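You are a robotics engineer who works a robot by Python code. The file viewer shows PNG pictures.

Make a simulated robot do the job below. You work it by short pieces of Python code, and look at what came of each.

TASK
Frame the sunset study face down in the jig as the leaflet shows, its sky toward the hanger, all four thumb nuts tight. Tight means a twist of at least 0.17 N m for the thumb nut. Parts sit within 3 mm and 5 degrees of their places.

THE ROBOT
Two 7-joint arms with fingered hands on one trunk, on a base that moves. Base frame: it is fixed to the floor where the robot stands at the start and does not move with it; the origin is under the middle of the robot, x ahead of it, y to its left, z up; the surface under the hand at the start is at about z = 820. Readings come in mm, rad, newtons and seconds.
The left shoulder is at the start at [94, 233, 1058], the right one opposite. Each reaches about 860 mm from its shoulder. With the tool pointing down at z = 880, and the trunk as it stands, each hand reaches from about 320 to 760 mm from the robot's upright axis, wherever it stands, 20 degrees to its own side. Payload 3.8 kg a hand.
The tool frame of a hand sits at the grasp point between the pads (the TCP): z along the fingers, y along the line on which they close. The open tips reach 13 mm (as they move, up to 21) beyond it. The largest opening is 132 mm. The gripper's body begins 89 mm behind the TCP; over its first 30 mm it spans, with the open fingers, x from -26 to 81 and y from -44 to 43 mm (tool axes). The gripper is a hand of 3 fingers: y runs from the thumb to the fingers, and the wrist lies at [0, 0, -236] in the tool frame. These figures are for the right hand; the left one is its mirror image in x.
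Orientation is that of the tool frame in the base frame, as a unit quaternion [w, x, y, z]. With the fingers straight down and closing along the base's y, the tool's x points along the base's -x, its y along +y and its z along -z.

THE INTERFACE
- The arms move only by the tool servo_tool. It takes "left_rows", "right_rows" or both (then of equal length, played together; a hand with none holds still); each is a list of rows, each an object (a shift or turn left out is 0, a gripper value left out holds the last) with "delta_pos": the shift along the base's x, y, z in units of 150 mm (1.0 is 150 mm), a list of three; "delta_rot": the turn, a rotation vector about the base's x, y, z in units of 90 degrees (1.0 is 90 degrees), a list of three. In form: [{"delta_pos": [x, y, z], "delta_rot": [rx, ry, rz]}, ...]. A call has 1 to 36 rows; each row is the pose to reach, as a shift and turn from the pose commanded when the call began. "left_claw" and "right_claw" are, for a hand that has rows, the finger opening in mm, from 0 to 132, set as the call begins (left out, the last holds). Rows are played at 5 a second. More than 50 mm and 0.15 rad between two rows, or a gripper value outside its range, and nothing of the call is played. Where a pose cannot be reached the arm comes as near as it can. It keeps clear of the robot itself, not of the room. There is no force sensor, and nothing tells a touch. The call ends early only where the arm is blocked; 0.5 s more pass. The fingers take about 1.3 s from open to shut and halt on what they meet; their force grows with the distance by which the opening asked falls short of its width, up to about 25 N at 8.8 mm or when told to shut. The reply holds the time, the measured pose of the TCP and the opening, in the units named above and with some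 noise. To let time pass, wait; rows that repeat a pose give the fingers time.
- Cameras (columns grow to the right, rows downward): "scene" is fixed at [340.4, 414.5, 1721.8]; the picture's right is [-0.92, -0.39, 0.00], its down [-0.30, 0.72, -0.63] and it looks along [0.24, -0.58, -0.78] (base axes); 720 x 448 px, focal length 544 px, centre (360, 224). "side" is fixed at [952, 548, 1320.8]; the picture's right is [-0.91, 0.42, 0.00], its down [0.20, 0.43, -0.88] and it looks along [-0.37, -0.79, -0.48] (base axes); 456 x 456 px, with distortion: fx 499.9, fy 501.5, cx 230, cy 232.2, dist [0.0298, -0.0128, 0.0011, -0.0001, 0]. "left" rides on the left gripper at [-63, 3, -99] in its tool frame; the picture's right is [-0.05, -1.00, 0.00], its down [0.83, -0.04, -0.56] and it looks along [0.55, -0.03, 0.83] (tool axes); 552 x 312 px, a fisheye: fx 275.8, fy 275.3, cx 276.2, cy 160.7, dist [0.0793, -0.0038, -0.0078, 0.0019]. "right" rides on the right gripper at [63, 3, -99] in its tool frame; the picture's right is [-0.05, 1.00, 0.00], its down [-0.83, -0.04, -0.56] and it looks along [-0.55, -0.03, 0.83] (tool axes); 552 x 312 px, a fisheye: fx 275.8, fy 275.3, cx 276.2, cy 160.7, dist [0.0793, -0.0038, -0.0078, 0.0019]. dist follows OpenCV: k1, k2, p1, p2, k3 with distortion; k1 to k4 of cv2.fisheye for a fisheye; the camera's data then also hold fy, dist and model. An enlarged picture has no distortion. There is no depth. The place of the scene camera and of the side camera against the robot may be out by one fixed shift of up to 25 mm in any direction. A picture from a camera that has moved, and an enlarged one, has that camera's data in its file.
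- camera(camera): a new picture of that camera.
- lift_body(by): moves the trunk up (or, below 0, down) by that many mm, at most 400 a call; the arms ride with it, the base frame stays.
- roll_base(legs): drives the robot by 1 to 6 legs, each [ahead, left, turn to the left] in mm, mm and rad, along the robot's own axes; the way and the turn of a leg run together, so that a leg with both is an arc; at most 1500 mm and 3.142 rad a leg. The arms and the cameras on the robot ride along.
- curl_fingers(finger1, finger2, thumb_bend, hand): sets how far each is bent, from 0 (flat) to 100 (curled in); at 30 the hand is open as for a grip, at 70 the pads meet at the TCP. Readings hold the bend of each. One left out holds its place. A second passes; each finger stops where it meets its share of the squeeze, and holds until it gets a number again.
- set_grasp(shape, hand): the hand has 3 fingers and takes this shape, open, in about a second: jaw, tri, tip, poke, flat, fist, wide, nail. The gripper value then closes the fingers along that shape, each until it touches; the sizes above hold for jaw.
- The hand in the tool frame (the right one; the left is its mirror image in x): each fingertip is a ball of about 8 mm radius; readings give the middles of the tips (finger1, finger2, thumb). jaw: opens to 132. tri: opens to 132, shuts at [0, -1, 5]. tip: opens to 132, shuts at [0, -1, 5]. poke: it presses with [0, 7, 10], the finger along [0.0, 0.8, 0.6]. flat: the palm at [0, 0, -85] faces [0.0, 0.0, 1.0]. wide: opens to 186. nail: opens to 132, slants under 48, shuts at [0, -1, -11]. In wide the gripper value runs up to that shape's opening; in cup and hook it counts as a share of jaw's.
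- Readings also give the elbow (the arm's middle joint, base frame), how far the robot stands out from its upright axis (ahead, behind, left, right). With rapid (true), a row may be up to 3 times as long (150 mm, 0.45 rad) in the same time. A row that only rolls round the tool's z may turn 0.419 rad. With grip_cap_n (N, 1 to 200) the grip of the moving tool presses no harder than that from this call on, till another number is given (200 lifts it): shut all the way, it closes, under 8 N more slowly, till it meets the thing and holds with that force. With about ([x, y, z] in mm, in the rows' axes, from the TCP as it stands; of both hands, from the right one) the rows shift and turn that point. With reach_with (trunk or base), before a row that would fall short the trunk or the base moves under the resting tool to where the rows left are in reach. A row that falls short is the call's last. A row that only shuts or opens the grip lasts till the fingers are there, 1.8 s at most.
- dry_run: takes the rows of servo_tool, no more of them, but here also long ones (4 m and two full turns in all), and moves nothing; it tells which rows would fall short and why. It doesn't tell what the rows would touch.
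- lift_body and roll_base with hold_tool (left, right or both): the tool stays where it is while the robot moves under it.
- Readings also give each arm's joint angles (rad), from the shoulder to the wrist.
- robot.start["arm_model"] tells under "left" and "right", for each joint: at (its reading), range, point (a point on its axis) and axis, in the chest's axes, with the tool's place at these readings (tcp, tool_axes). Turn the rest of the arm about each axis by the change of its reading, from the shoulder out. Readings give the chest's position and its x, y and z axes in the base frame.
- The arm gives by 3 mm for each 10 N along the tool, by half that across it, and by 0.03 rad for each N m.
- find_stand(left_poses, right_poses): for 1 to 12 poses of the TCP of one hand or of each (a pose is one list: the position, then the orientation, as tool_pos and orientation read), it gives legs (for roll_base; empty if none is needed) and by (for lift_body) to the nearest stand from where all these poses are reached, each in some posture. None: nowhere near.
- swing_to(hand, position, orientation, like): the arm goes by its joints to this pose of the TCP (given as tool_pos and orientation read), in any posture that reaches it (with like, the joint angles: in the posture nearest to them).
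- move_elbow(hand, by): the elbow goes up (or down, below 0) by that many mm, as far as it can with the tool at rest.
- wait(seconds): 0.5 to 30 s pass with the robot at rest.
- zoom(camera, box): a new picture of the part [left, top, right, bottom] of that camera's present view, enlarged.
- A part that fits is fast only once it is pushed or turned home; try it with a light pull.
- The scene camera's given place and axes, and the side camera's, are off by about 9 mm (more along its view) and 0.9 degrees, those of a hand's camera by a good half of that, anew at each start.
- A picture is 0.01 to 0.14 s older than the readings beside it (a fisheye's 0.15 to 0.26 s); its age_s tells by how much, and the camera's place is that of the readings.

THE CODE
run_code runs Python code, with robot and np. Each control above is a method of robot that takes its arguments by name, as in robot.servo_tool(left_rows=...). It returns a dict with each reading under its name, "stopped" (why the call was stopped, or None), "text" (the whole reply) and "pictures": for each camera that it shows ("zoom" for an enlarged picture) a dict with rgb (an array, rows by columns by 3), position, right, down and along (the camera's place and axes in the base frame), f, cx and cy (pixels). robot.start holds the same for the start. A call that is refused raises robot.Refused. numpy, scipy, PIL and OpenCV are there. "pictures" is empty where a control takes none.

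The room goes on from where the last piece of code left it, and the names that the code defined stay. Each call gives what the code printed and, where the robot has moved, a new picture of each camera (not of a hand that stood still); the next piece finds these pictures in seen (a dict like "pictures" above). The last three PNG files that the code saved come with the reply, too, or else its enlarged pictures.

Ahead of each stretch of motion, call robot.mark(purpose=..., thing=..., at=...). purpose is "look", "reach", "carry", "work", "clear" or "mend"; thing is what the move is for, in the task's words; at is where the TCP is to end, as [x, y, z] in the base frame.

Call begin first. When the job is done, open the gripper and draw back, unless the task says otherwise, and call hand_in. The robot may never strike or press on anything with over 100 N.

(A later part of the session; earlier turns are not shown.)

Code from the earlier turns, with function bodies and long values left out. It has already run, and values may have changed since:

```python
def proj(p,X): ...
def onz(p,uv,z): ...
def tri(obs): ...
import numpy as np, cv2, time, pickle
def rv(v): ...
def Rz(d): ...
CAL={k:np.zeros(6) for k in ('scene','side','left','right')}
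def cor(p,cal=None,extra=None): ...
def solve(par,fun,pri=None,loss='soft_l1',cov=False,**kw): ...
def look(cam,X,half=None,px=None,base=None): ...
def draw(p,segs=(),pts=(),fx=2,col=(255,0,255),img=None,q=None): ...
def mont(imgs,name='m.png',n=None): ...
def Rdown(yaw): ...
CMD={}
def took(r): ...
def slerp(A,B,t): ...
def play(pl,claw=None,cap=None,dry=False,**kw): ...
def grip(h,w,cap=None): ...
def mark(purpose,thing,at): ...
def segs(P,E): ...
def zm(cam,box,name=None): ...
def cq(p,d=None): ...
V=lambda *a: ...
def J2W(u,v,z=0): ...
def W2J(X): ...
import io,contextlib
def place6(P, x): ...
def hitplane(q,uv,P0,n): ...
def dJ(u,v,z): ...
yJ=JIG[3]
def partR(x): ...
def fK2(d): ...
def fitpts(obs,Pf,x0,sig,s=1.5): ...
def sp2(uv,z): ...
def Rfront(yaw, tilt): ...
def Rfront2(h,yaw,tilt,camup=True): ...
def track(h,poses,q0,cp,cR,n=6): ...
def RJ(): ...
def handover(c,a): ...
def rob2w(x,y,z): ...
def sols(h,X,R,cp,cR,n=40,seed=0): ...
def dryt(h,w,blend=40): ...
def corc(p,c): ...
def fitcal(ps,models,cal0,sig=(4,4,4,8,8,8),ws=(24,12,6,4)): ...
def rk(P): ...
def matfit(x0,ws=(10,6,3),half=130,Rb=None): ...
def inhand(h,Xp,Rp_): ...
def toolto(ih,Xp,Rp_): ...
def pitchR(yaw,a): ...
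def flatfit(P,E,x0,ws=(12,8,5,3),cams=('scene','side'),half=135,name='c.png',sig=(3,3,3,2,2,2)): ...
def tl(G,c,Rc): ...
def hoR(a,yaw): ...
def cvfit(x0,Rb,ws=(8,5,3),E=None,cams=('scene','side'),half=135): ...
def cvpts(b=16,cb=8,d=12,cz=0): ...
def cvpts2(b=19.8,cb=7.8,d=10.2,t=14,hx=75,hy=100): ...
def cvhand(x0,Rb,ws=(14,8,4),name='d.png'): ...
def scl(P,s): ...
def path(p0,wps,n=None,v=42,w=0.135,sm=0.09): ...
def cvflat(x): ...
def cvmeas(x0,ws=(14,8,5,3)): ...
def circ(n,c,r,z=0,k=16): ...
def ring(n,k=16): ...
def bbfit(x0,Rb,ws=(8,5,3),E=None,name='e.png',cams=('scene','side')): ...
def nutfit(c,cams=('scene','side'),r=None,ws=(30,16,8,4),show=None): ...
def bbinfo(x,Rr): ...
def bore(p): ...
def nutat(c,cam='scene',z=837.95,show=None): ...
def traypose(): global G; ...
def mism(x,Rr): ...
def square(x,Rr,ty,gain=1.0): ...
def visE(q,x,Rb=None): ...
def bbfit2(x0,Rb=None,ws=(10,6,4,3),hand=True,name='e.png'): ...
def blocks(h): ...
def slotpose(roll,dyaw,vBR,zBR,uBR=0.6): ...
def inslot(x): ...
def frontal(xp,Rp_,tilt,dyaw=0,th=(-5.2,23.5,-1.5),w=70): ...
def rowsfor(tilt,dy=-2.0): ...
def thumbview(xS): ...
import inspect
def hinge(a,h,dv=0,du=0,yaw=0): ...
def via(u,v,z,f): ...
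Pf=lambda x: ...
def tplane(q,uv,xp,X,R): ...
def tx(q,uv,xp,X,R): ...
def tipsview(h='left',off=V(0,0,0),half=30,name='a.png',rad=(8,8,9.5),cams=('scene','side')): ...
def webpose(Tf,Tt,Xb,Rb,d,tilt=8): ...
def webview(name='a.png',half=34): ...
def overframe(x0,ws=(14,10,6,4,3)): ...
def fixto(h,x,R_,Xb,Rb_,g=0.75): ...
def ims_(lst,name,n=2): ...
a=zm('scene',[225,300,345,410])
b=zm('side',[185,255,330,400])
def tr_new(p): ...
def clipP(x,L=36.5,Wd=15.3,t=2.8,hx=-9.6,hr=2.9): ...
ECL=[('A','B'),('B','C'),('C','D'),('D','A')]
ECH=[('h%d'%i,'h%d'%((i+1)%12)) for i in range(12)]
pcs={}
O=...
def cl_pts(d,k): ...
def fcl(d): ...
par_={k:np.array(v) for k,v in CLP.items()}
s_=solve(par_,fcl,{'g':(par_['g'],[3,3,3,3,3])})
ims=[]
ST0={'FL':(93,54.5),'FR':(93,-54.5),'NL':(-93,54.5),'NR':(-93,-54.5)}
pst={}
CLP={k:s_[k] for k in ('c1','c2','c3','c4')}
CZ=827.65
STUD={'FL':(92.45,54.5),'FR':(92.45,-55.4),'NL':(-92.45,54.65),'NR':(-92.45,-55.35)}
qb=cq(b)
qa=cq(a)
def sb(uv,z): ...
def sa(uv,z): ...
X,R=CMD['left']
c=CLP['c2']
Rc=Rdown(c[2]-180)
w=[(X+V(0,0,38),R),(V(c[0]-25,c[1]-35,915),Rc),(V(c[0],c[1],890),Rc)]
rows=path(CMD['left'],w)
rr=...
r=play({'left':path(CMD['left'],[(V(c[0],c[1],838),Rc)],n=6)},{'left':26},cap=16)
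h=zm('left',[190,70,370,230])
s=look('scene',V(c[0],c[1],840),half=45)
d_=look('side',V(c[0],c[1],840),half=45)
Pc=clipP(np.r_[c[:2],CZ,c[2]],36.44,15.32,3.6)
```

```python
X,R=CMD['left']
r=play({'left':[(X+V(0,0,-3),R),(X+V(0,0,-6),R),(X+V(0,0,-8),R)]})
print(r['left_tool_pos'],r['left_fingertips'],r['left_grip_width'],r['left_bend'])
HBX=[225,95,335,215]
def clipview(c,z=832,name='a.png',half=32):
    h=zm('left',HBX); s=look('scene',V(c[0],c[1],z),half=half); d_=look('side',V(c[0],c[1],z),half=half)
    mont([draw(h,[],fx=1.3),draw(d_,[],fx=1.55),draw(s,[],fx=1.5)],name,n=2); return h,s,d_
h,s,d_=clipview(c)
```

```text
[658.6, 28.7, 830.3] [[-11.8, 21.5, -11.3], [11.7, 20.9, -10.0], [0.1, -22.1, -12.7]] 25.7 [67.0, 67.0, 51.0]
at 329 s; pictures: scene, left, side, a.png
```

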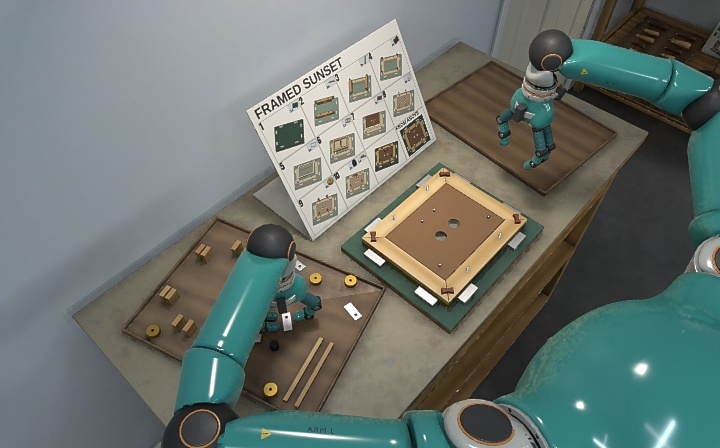

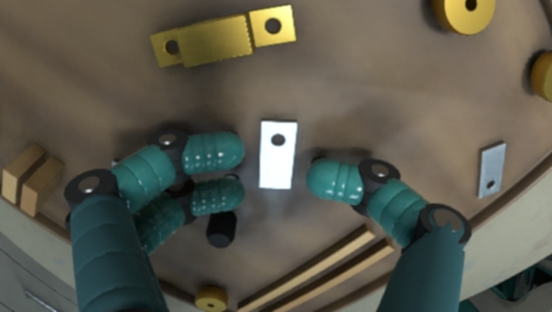

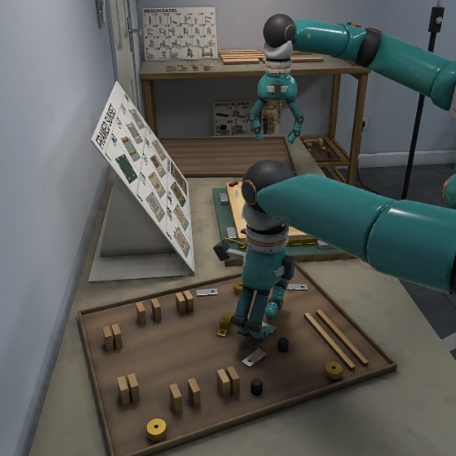

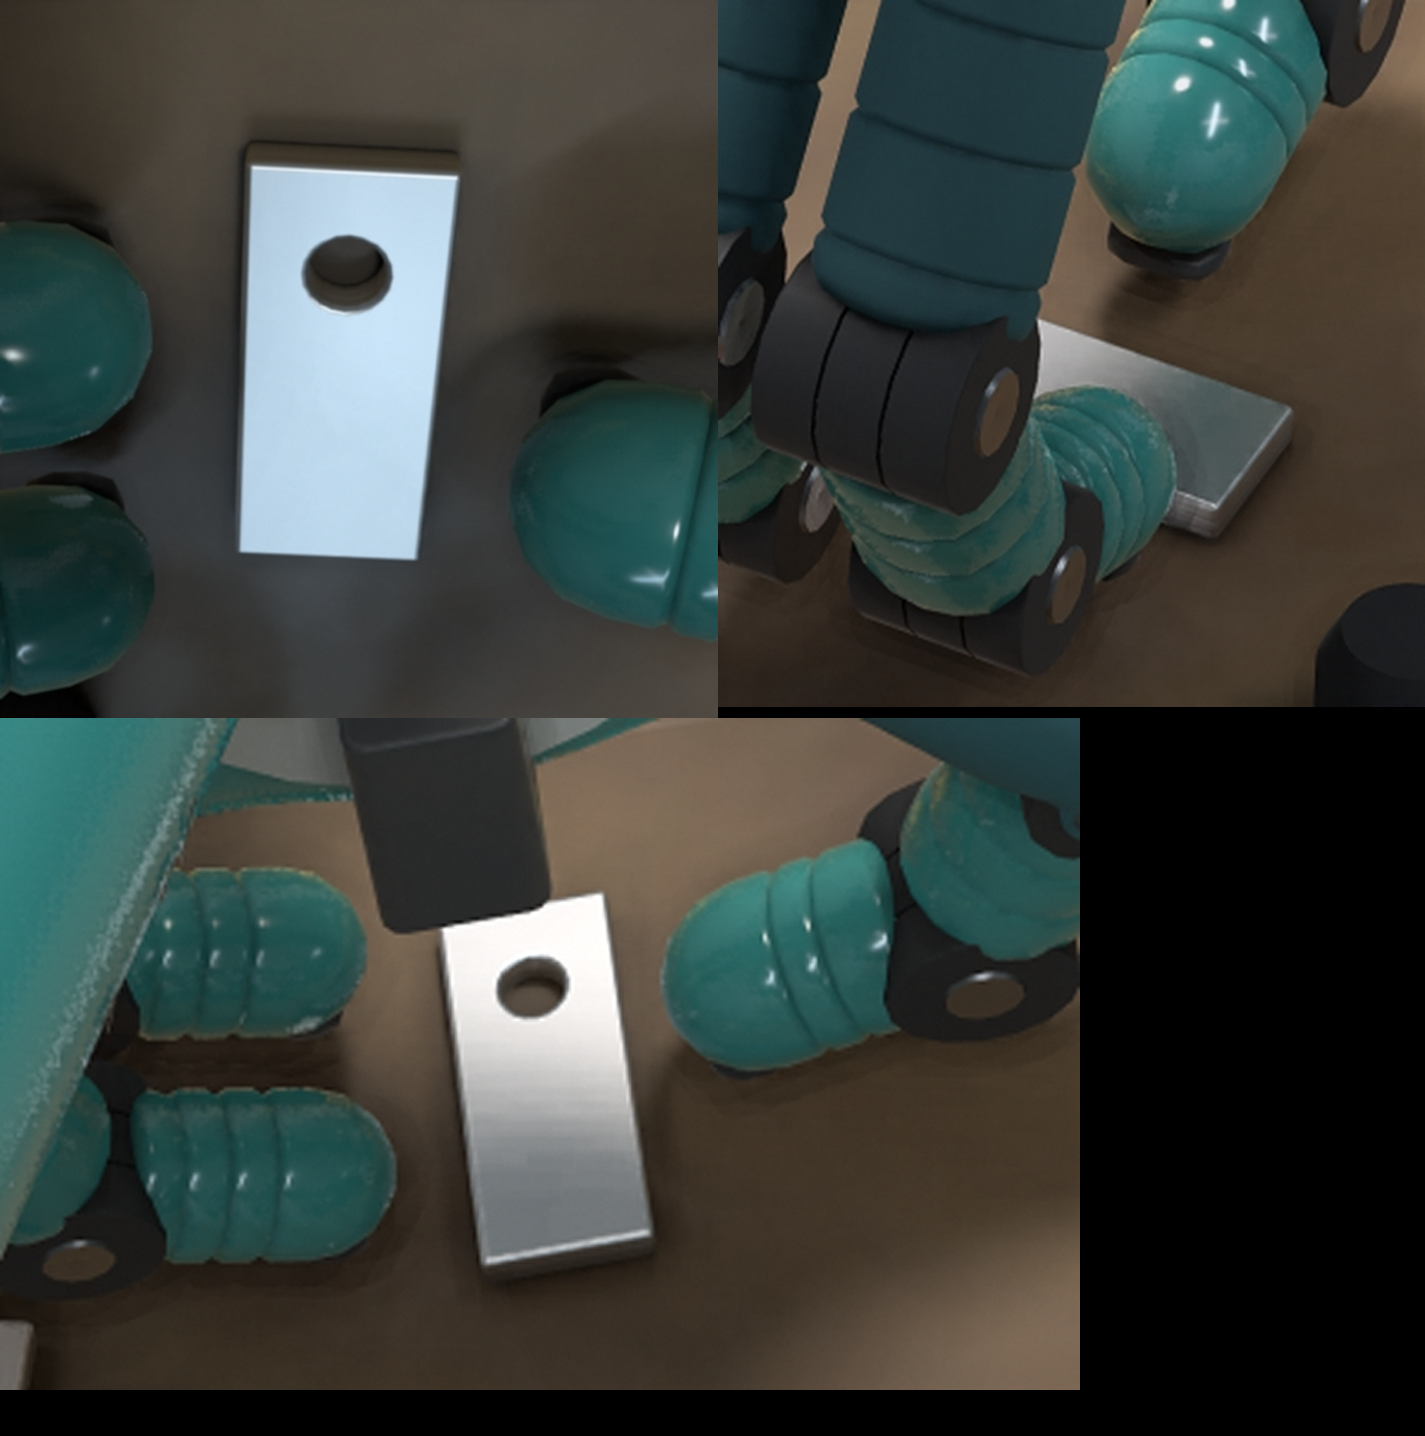

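```python
X,R=CMD['left']; print(X)
r=play({'left':[(V(X[0],X[1],z_),R) for z_ in (826.5,823.5,822.0)]})
print(r['left_tool_pos'],r['left_fingertips'],r['left_grip_width'])
r=grip('left',0,5)
print(r['left_tool_pos'],r['left_fingertips'],r['left_grip_width'])
h,s,d_=clipview(c,z=830)
```

```text
[657.85  29.12 830.  ]
[656.6, 30.1, 822.3] [[-11.8, 21.5, -11.3], [12.8, 21.2, -10.9], [0.1, -22.1, -12.7]] 25.8
[656.4, 29.8, 822.0] [[-11.9, 14.0, -10.8], [12.1, 13.6, -11.5], [0.5, -15.4, -11.8]] 15.4
at 331 s; pictures: scene, left, side, a.png
```

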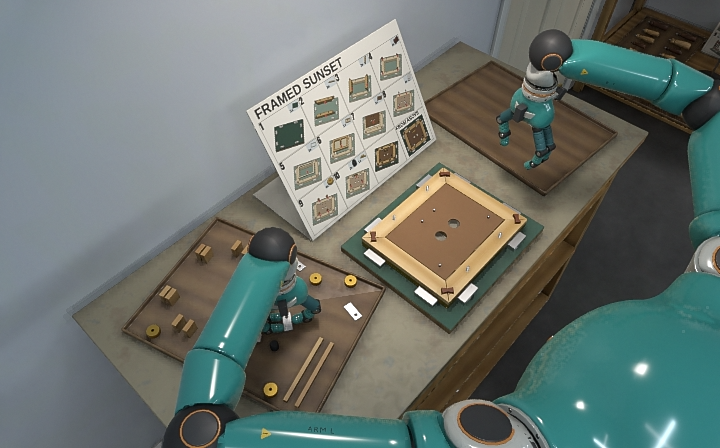

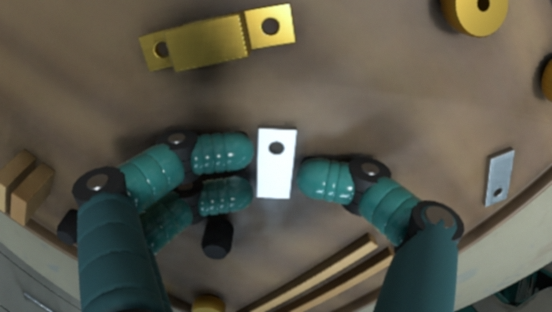

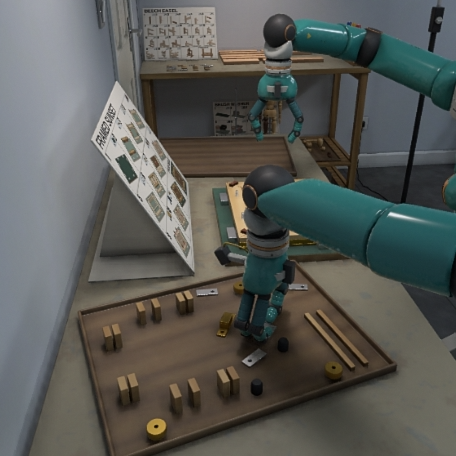

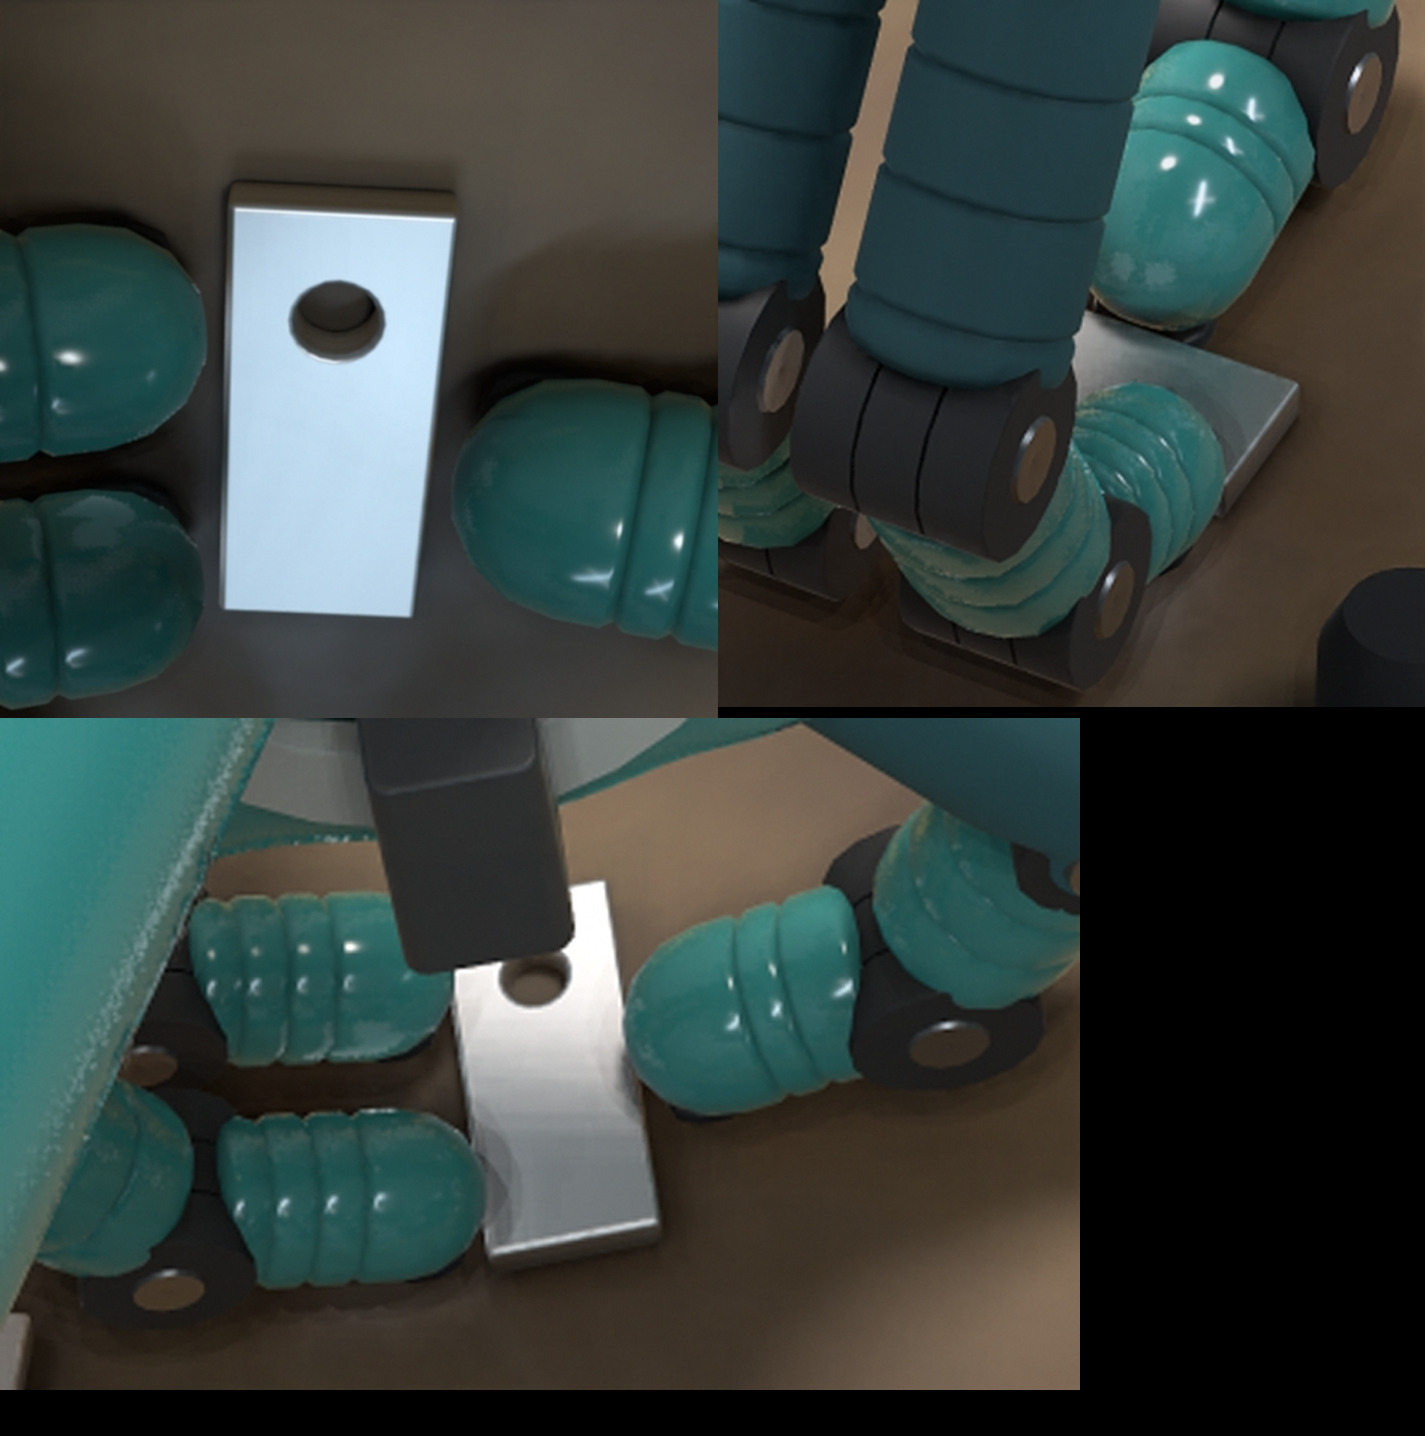

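```python
X,R=CMD['left']
r=play({'left':[(X,R)]*2})
print(r['left_tool_pos'],r['left_fingertips'],r['left_grip_width'])
mark('carry','clip',J2W(*STUD['FL'],880))
r=play({'left':[(X+V(0,0,z_),R) for z_ in (4,11,18)]})
print(r['left_tool_pos'],r['left_fingertips'],r['left_grip_width'])
h,s,d_=clipview(c,z=846)
```

```text
[656.6, 29.9, 821.8] [[-11.8, 12.2, -11.4], [11.3, 12.2, -10.4], [0.5, -15.3, -12.7]] 11.8
[656.9, 28.3, 839.8] [[-11.8, 12.2, -11.4], [11.5, 11.1, -10.7], [0.3, -16.1, -11.9]] 9.7
at 332 s; pictures: scene, left, side, a.png
```

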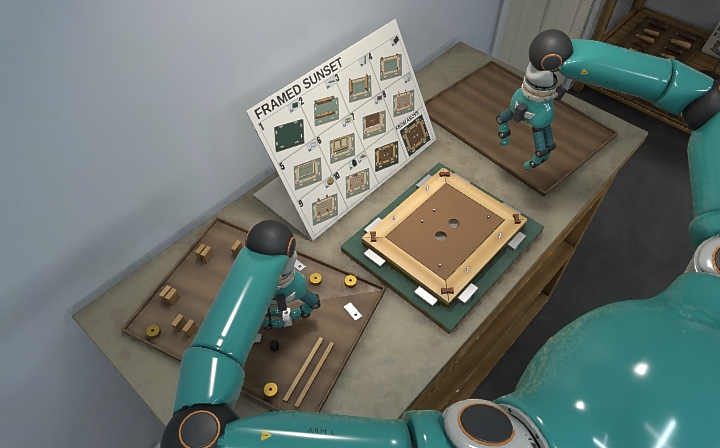

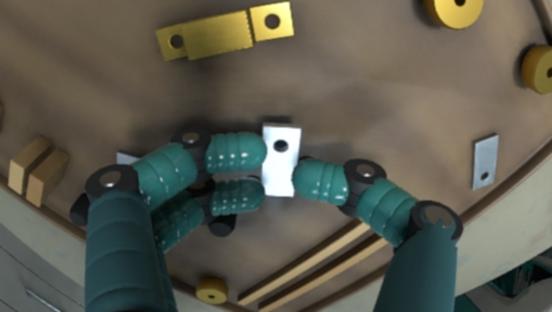

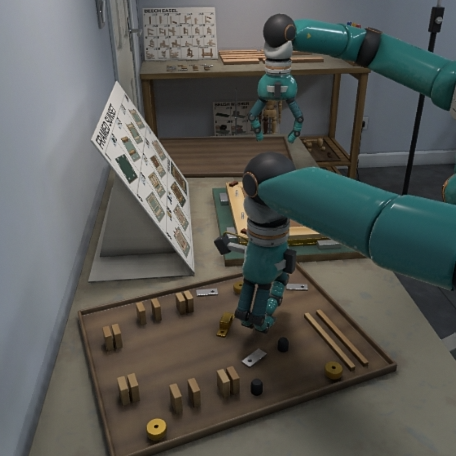

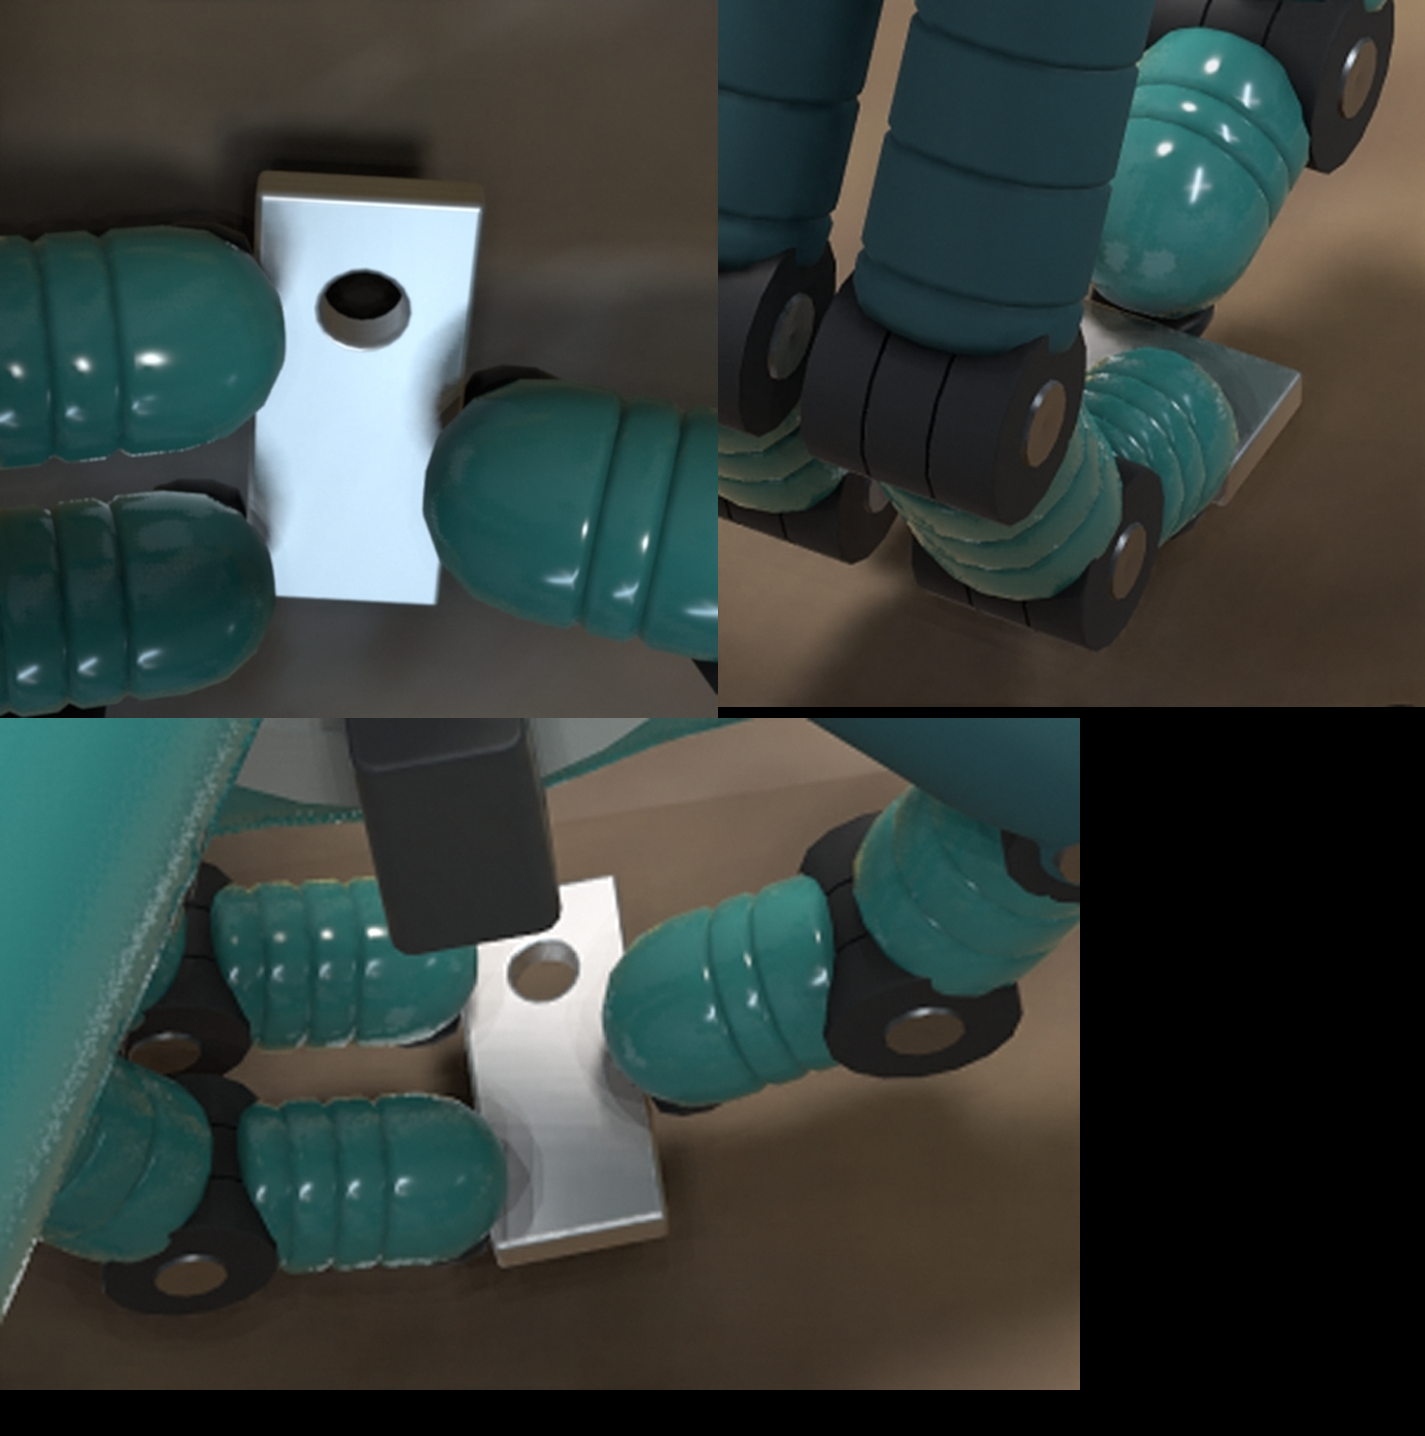

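```python
CLM=clipP(np.r_[0,0,0,0.],36.44,15.32,3.6,-9.58,3.2); CLM['H']=V(-9.58,0,0)
def ptool(Pf,x,tool):
    Xt,Rt=tool; R=Rt@Rz(x[3])@np.diag([1.,-1,-1])@rv([np.radians(x[4]),np.radians(x[5]),0]); return dict(zip(Pf,np.array(list(Pf.values()))@R.T+Xt+Rt@x[:3]))
print(h.keys(), CAL)
qh=cor(h); tool=h['tool']
xk=fitpts([(qh,1.3,(0,0),{'A':(480,208),'D':(263,196),'B':(436,604),'H':(364,309)})],lambda x:ptool(CLM,x,tool),np.r_[0,0,-5.5,0,0,0.],[5,5,2,5,2,2])
P=ptool(CLM,xk,tool); print({k:np.round(tool[1].T@(P[k]-tool[0]),1) for k in 'ABCDH'})
qs=cq(s); qd=cq(d_)
mont([draw(h,segs(P,ECL+ECH),fx=1.1),draw(s,segs(P,ECL+ECH),fx=1.2),draw(d_,segs(P,ECL+ECH),fx=1.2)],'a.png',n=2)
```

```text
dict_keys(['position', 'right', 'down', 'along', 'f', 'cx', 'cy', 'age_s', 'rgb', 'cam', 'sid', 'pos0', 'tool']) {'scene': array([ -8.87,  -3.29, -17.91,  -6.5 ,  -0.17,  -7.17]), 'side': array([ -8.47,  -3.23, -25.52,  -5.32,   3.47,   9.06]), 'left': array([-2.62, -2.39, -8.86, -5.31,  4.38, -3.69]), 'right': array([ 0.78,  1.34, -0.18,  0.08, -3.88,  8.55])}
fit [  0.86  -5.37  -1.74 -31.38   4.38  -4.3 ] sd [1.02 0.15 1.54 0.42 1.9  1.33] res [-259.   47.  141.  -21.   -1.   -1.    1.    1.]
{'A': array([-10.7,  10.6,   0.2]), 'B': array([20.4, -8.3, -2.5]), 'C': array([ 12.4, -21.3,  -3.7]), 'D': array([-18.7,  -2.5,  -1. ]), 'H': array([-7.3, -0.4, -1. ])}
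at 332 s; pictures: a.png
```

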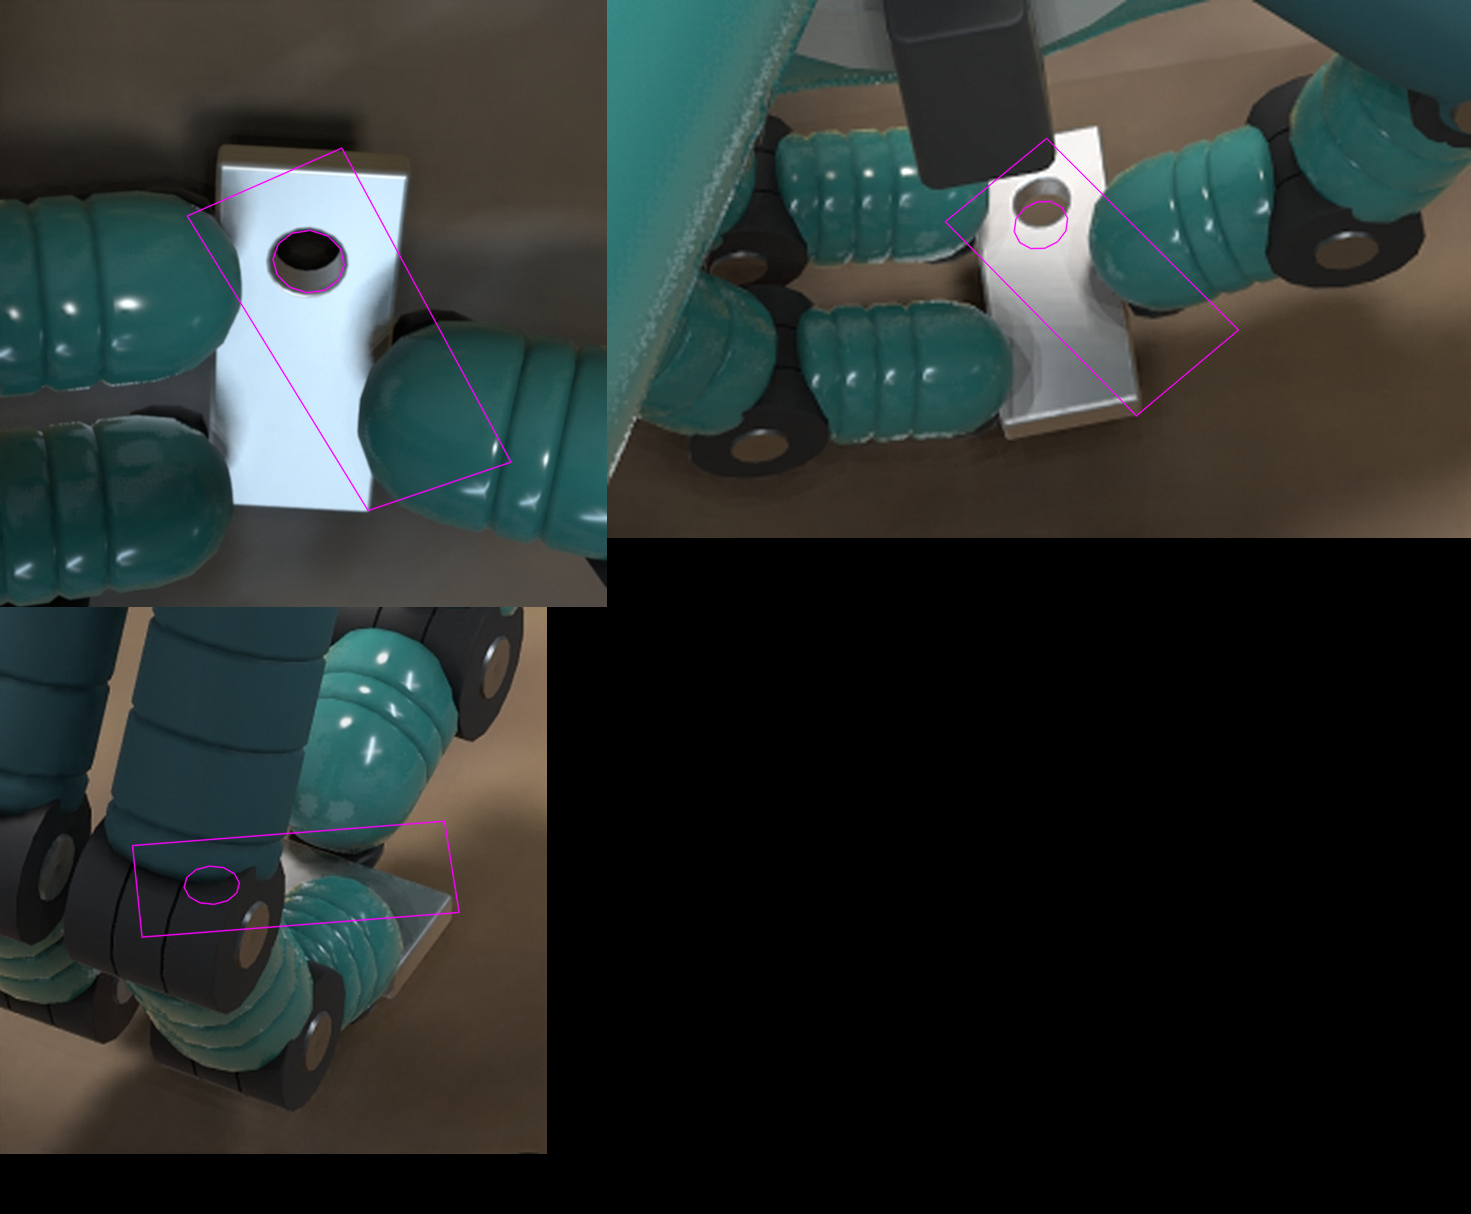

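```python
xk=fitpts([(qh,1.3,(0,0),{'D':(480,208),'A':(263,196),'C':(436,604),'H':(364,309)})],lambda x:ptool(CLM,x,tool),np.r_[0,0,-5.5,0,0,0.],[5,5,2,5,2,2])
xw=fitpts([(qs,1.5,(0,-718),{'D':(612,877),'C':(665,1213),'B':(497,1246),'H':(544,970)}),(qd,1.55,(-718,0),{'C':(1301,373)})],lambda x:ptool(CLM,x,tool),np.r_[0,0,-5.5,0,0,0.],[5,5,2,5,2,2])
P=ptool(CLM,xk,tool); P2=ptool(CLM,xw,tool)
mont([draw(h,segs(P,ECL+ECH),fx=1.1),draw(s,segs(P2,ECL+ECH),fx=1.2),draw(d_,segs(P2,ECL+ECH),fx=1.2)],'a.png',n=2)
print(tool[0],CMD['left'][0])
```

```text
fit [ 0.11 -0.23 -4.62 -0.39  0.8  -0.85] sd [0.46 0.09 0.71 0.23 1.12 0.69] res [ 0. -0. -0.  0. -0.  0.  0. -0.]
fit [ 0.85 -1.02 -3.97 -0.42 -0.33 -0.56] sd [0.13 0.08 0.26 0.27 1.13 0.47] res [ 1. -0. -1.  2.  1. -0. -1.  0. -1. -1.]
[658.06  28.19 840.54] [657.85  29.12 840.  ]
at 332 s; pictures: a.png
```

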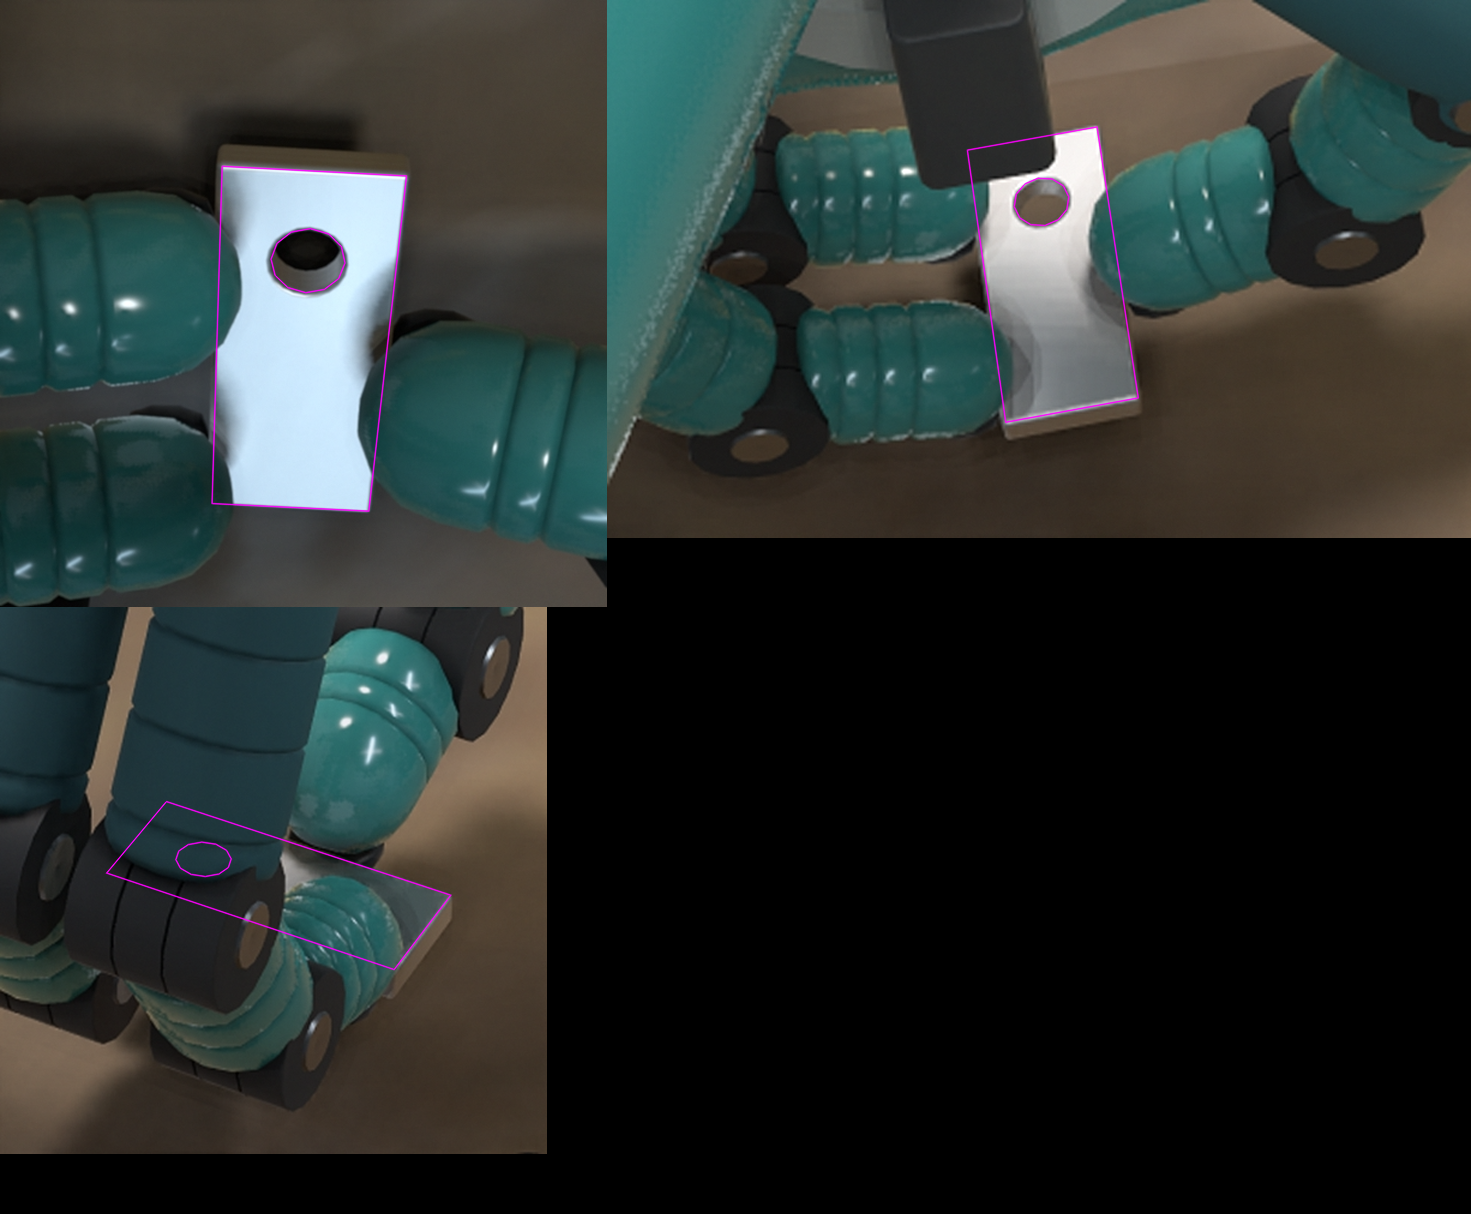

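```python
def overstud(k,xk,zb,yaw=None):
    "tool pose that puts the held clip's hole over stud k with its underside at zb"
    R=Rdown(yJ+xk[3]*0+(yaw or 0)); Hh=ptool(CLM,xk,(V(0,0,0),np.eye(3)))['H']+V(0,0,3.6); return J2W(*STUD[k],zb)-R@Hh,R
xkm=0.5*(xk+xw); T=overstud('FL',xkm,882)
X,R=CMD['left']
w=[(X+V(-8,-10,45),slerp(R,T[1],0.15)),(T[0]+V(8,15,22),T[1]),T]
rows=path(CMD['left'],w,n=12)
r=play({'left':rows}); print(r['left_tool_pos'],T[0],r['stopped'],r['left_grip_width'],r['left_joint angles'])
def studview(k,z=876,name='a.png',half=24,box=None):
    c=J2W(*STUD[k],z); h=zm('left',box or [235,85,330,200]); s=look('scene',c,half=half); d_=look('side',c,half=half); rr=look('right',c,half=half)
    ax=[(J2W(*STUD[k],862.75),J2W(*STUD[k],890))]
    mont([draw(h,ax,fx=1.2),draw(s,ax,fx=1.3),draw(d_,ax,fx=1.3),draw(rr,ax,fx=1.1)],name,n=2); return h,s,d_,rr
h,s,d_,rr=studview('FL')
```

```text
[542.5, -245.0, 880.6] [ 544.74 -247.4   881.42] None 9.7 [2.056, 0.705, -1.225, 1.41, -1.517, 1.667, -0.136]
at 335 s; pictures: scene, left, side, a.png
```

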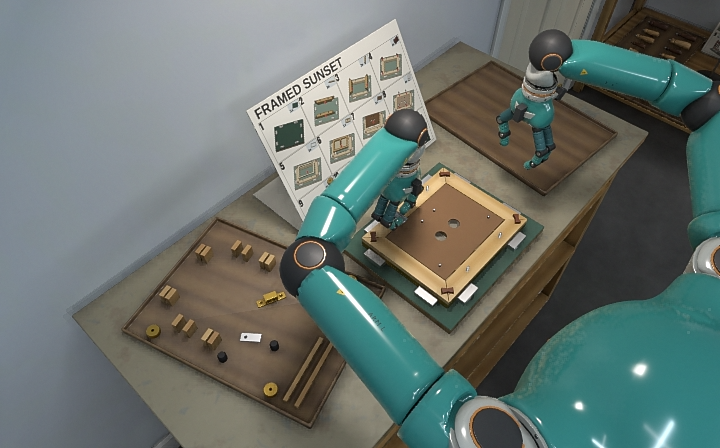

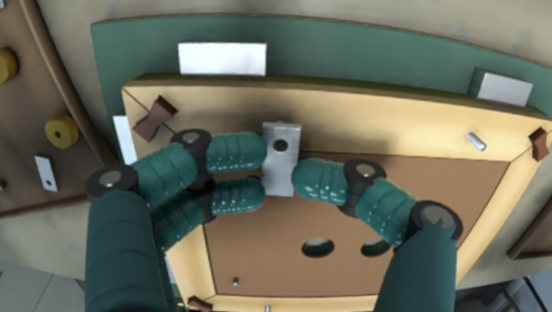

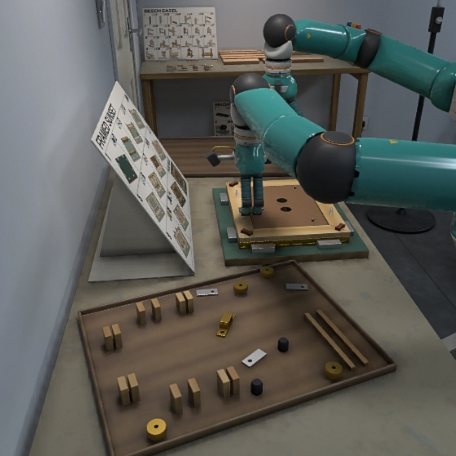

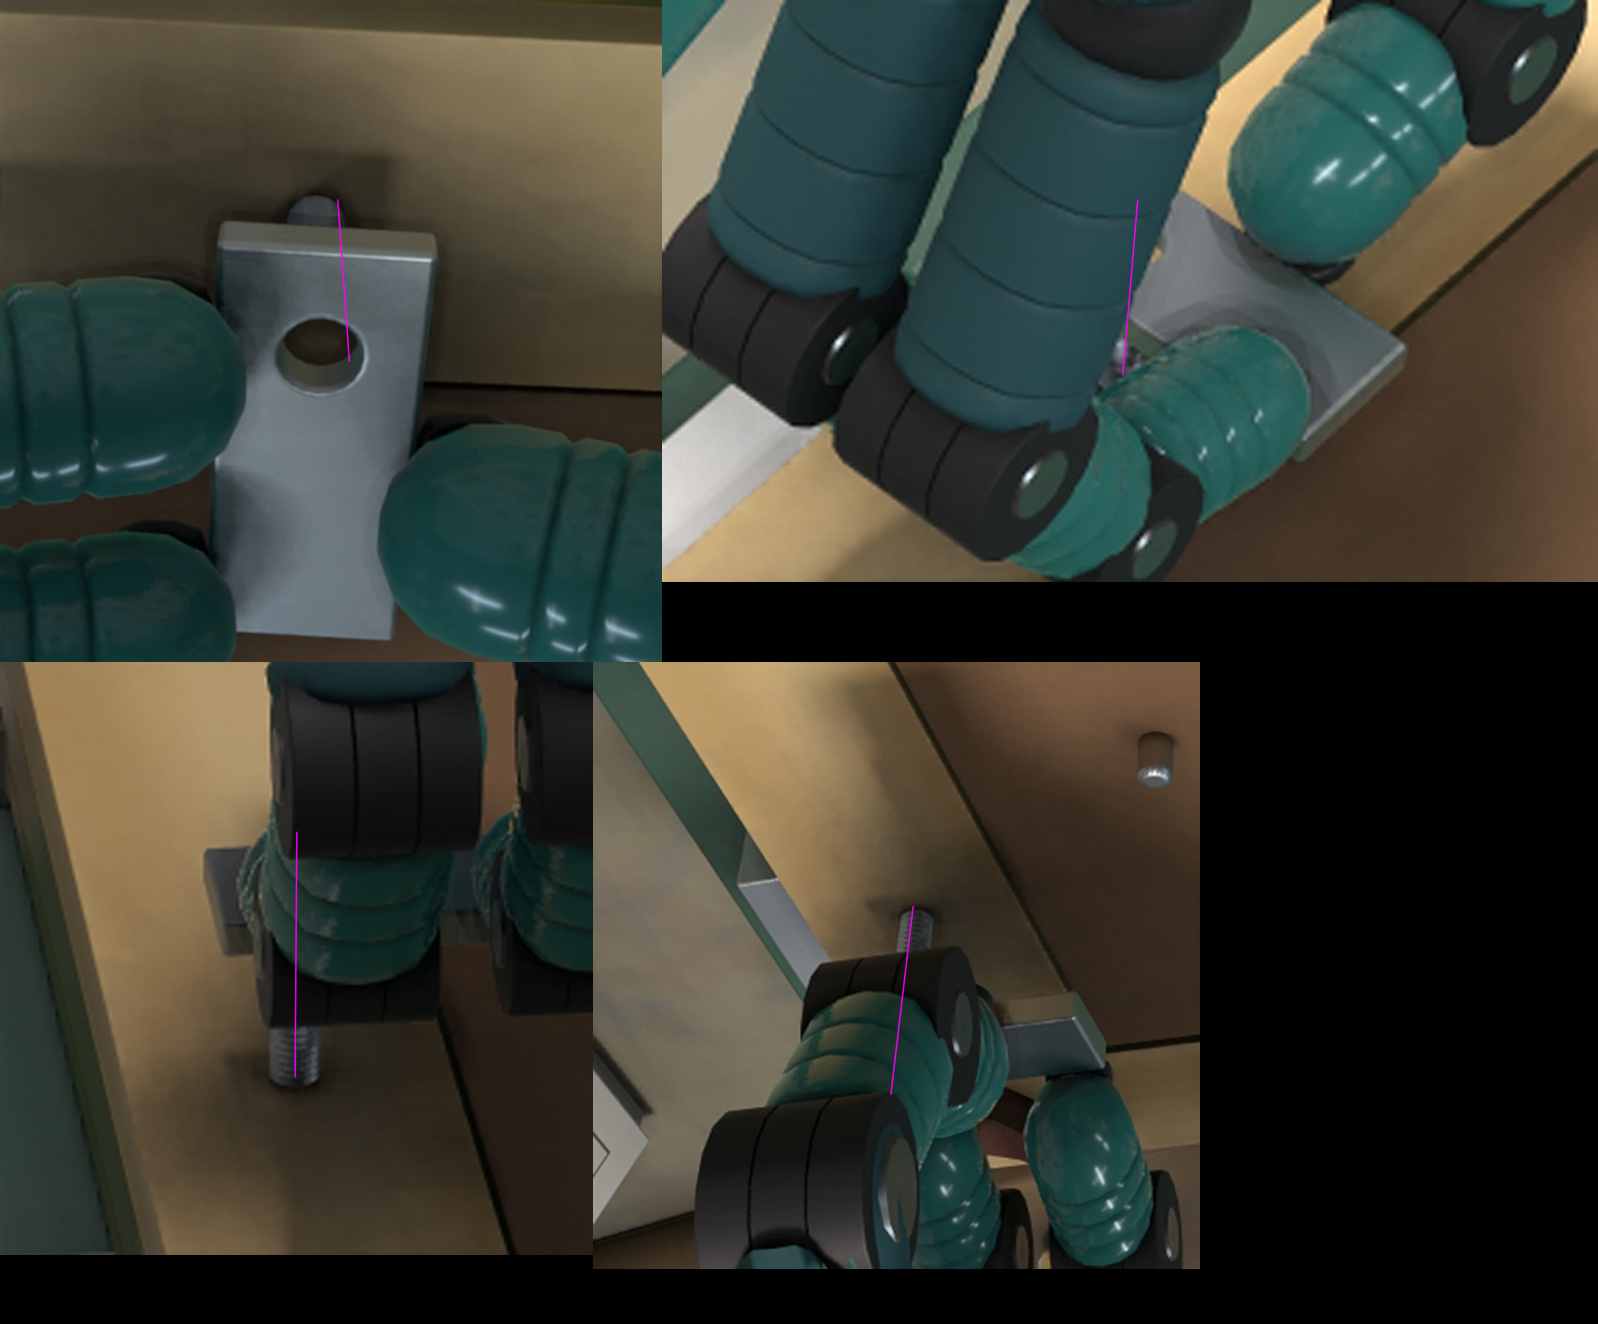

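```python
def clipW(x): return place6(CLM,x)
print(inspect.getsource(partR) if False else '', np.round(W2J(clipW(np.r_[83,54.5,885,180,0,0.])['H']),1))
def cliperr(k,obs,yaw0,z0):
    u,v=STUD[k]; x0=np.r_[u+9.58*np.cos(np.radians(yaw0)),v,z0,yaw0,0,0.]
    x=fitpts(obs,clipW,x0,[5,5,3,2,1,1]); Hh=W2J(clipW(x)['H']); e=Hh[:2]-STUD[k]; print('hole-stud',np.round(e,2),'top z',round(Hh[2],2)); return x,e
def handerr(h,uvH,uvS,dz,fx=1.2,zH=-4.6):
    "hole minus stud (u,v) from one hand picture: hole at tool z zH, stud point dz below it"
    q=cor(h); Xt,Rt=h['tool']; Hh=hitplane(q,np.array(uvH)/fx,Xt+Rt@V(0,0,zH),Rt[:,2]); S_=onz(q,np.array(uvS)/fx,Hh[2]-dz); e=W2J(Hh)[:2]-W2J(S_)[:2]; print('hand: hole-stud',np.round(e,2)); return e
x_,e=cliperr('FL',[(cq(s),1.3,(-662,0),{'C':(1404,348),'D':(1186,192)}),(cq(d_),1.3,(0,-662),{'D':(205,850),'A':(222,925),'Ab':(223,953)})],180,885.3)
e2=handerr(h,(322,356),(317,222),x_[2]-862.75)
```

```text
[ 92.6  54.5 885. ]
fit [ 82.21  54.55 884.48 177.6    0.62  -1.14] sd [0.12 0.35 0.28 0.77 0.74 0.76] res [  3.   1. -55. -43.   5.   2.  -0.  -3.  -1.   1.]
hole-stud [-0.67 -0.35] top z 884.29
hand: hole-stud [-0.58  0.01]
at 335 s; pictures: none, as the robot has not moved
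```

```python
X,R=CMD['left']; d=dJ(0.5,0.1,0)
mark('carry','clip',X+V(0,0,-18))
r=play({'left':[(X+d+V(0,0,z_),R) for z_ in (-1.5,-3.5,-5.5,-7.5,-9.5)]}); print(r['left_tool_pos'],CMD['left'][0],r['stopped'],r['left_grip_width'])
h,s,d_,rr=studview('FL',z=872)
```

```text
[543.8, -246.3, 873.2] [ 545.24 -247.48  871.92] None 9.6
at 336 s; pictures: scene, left, side, a.png
```

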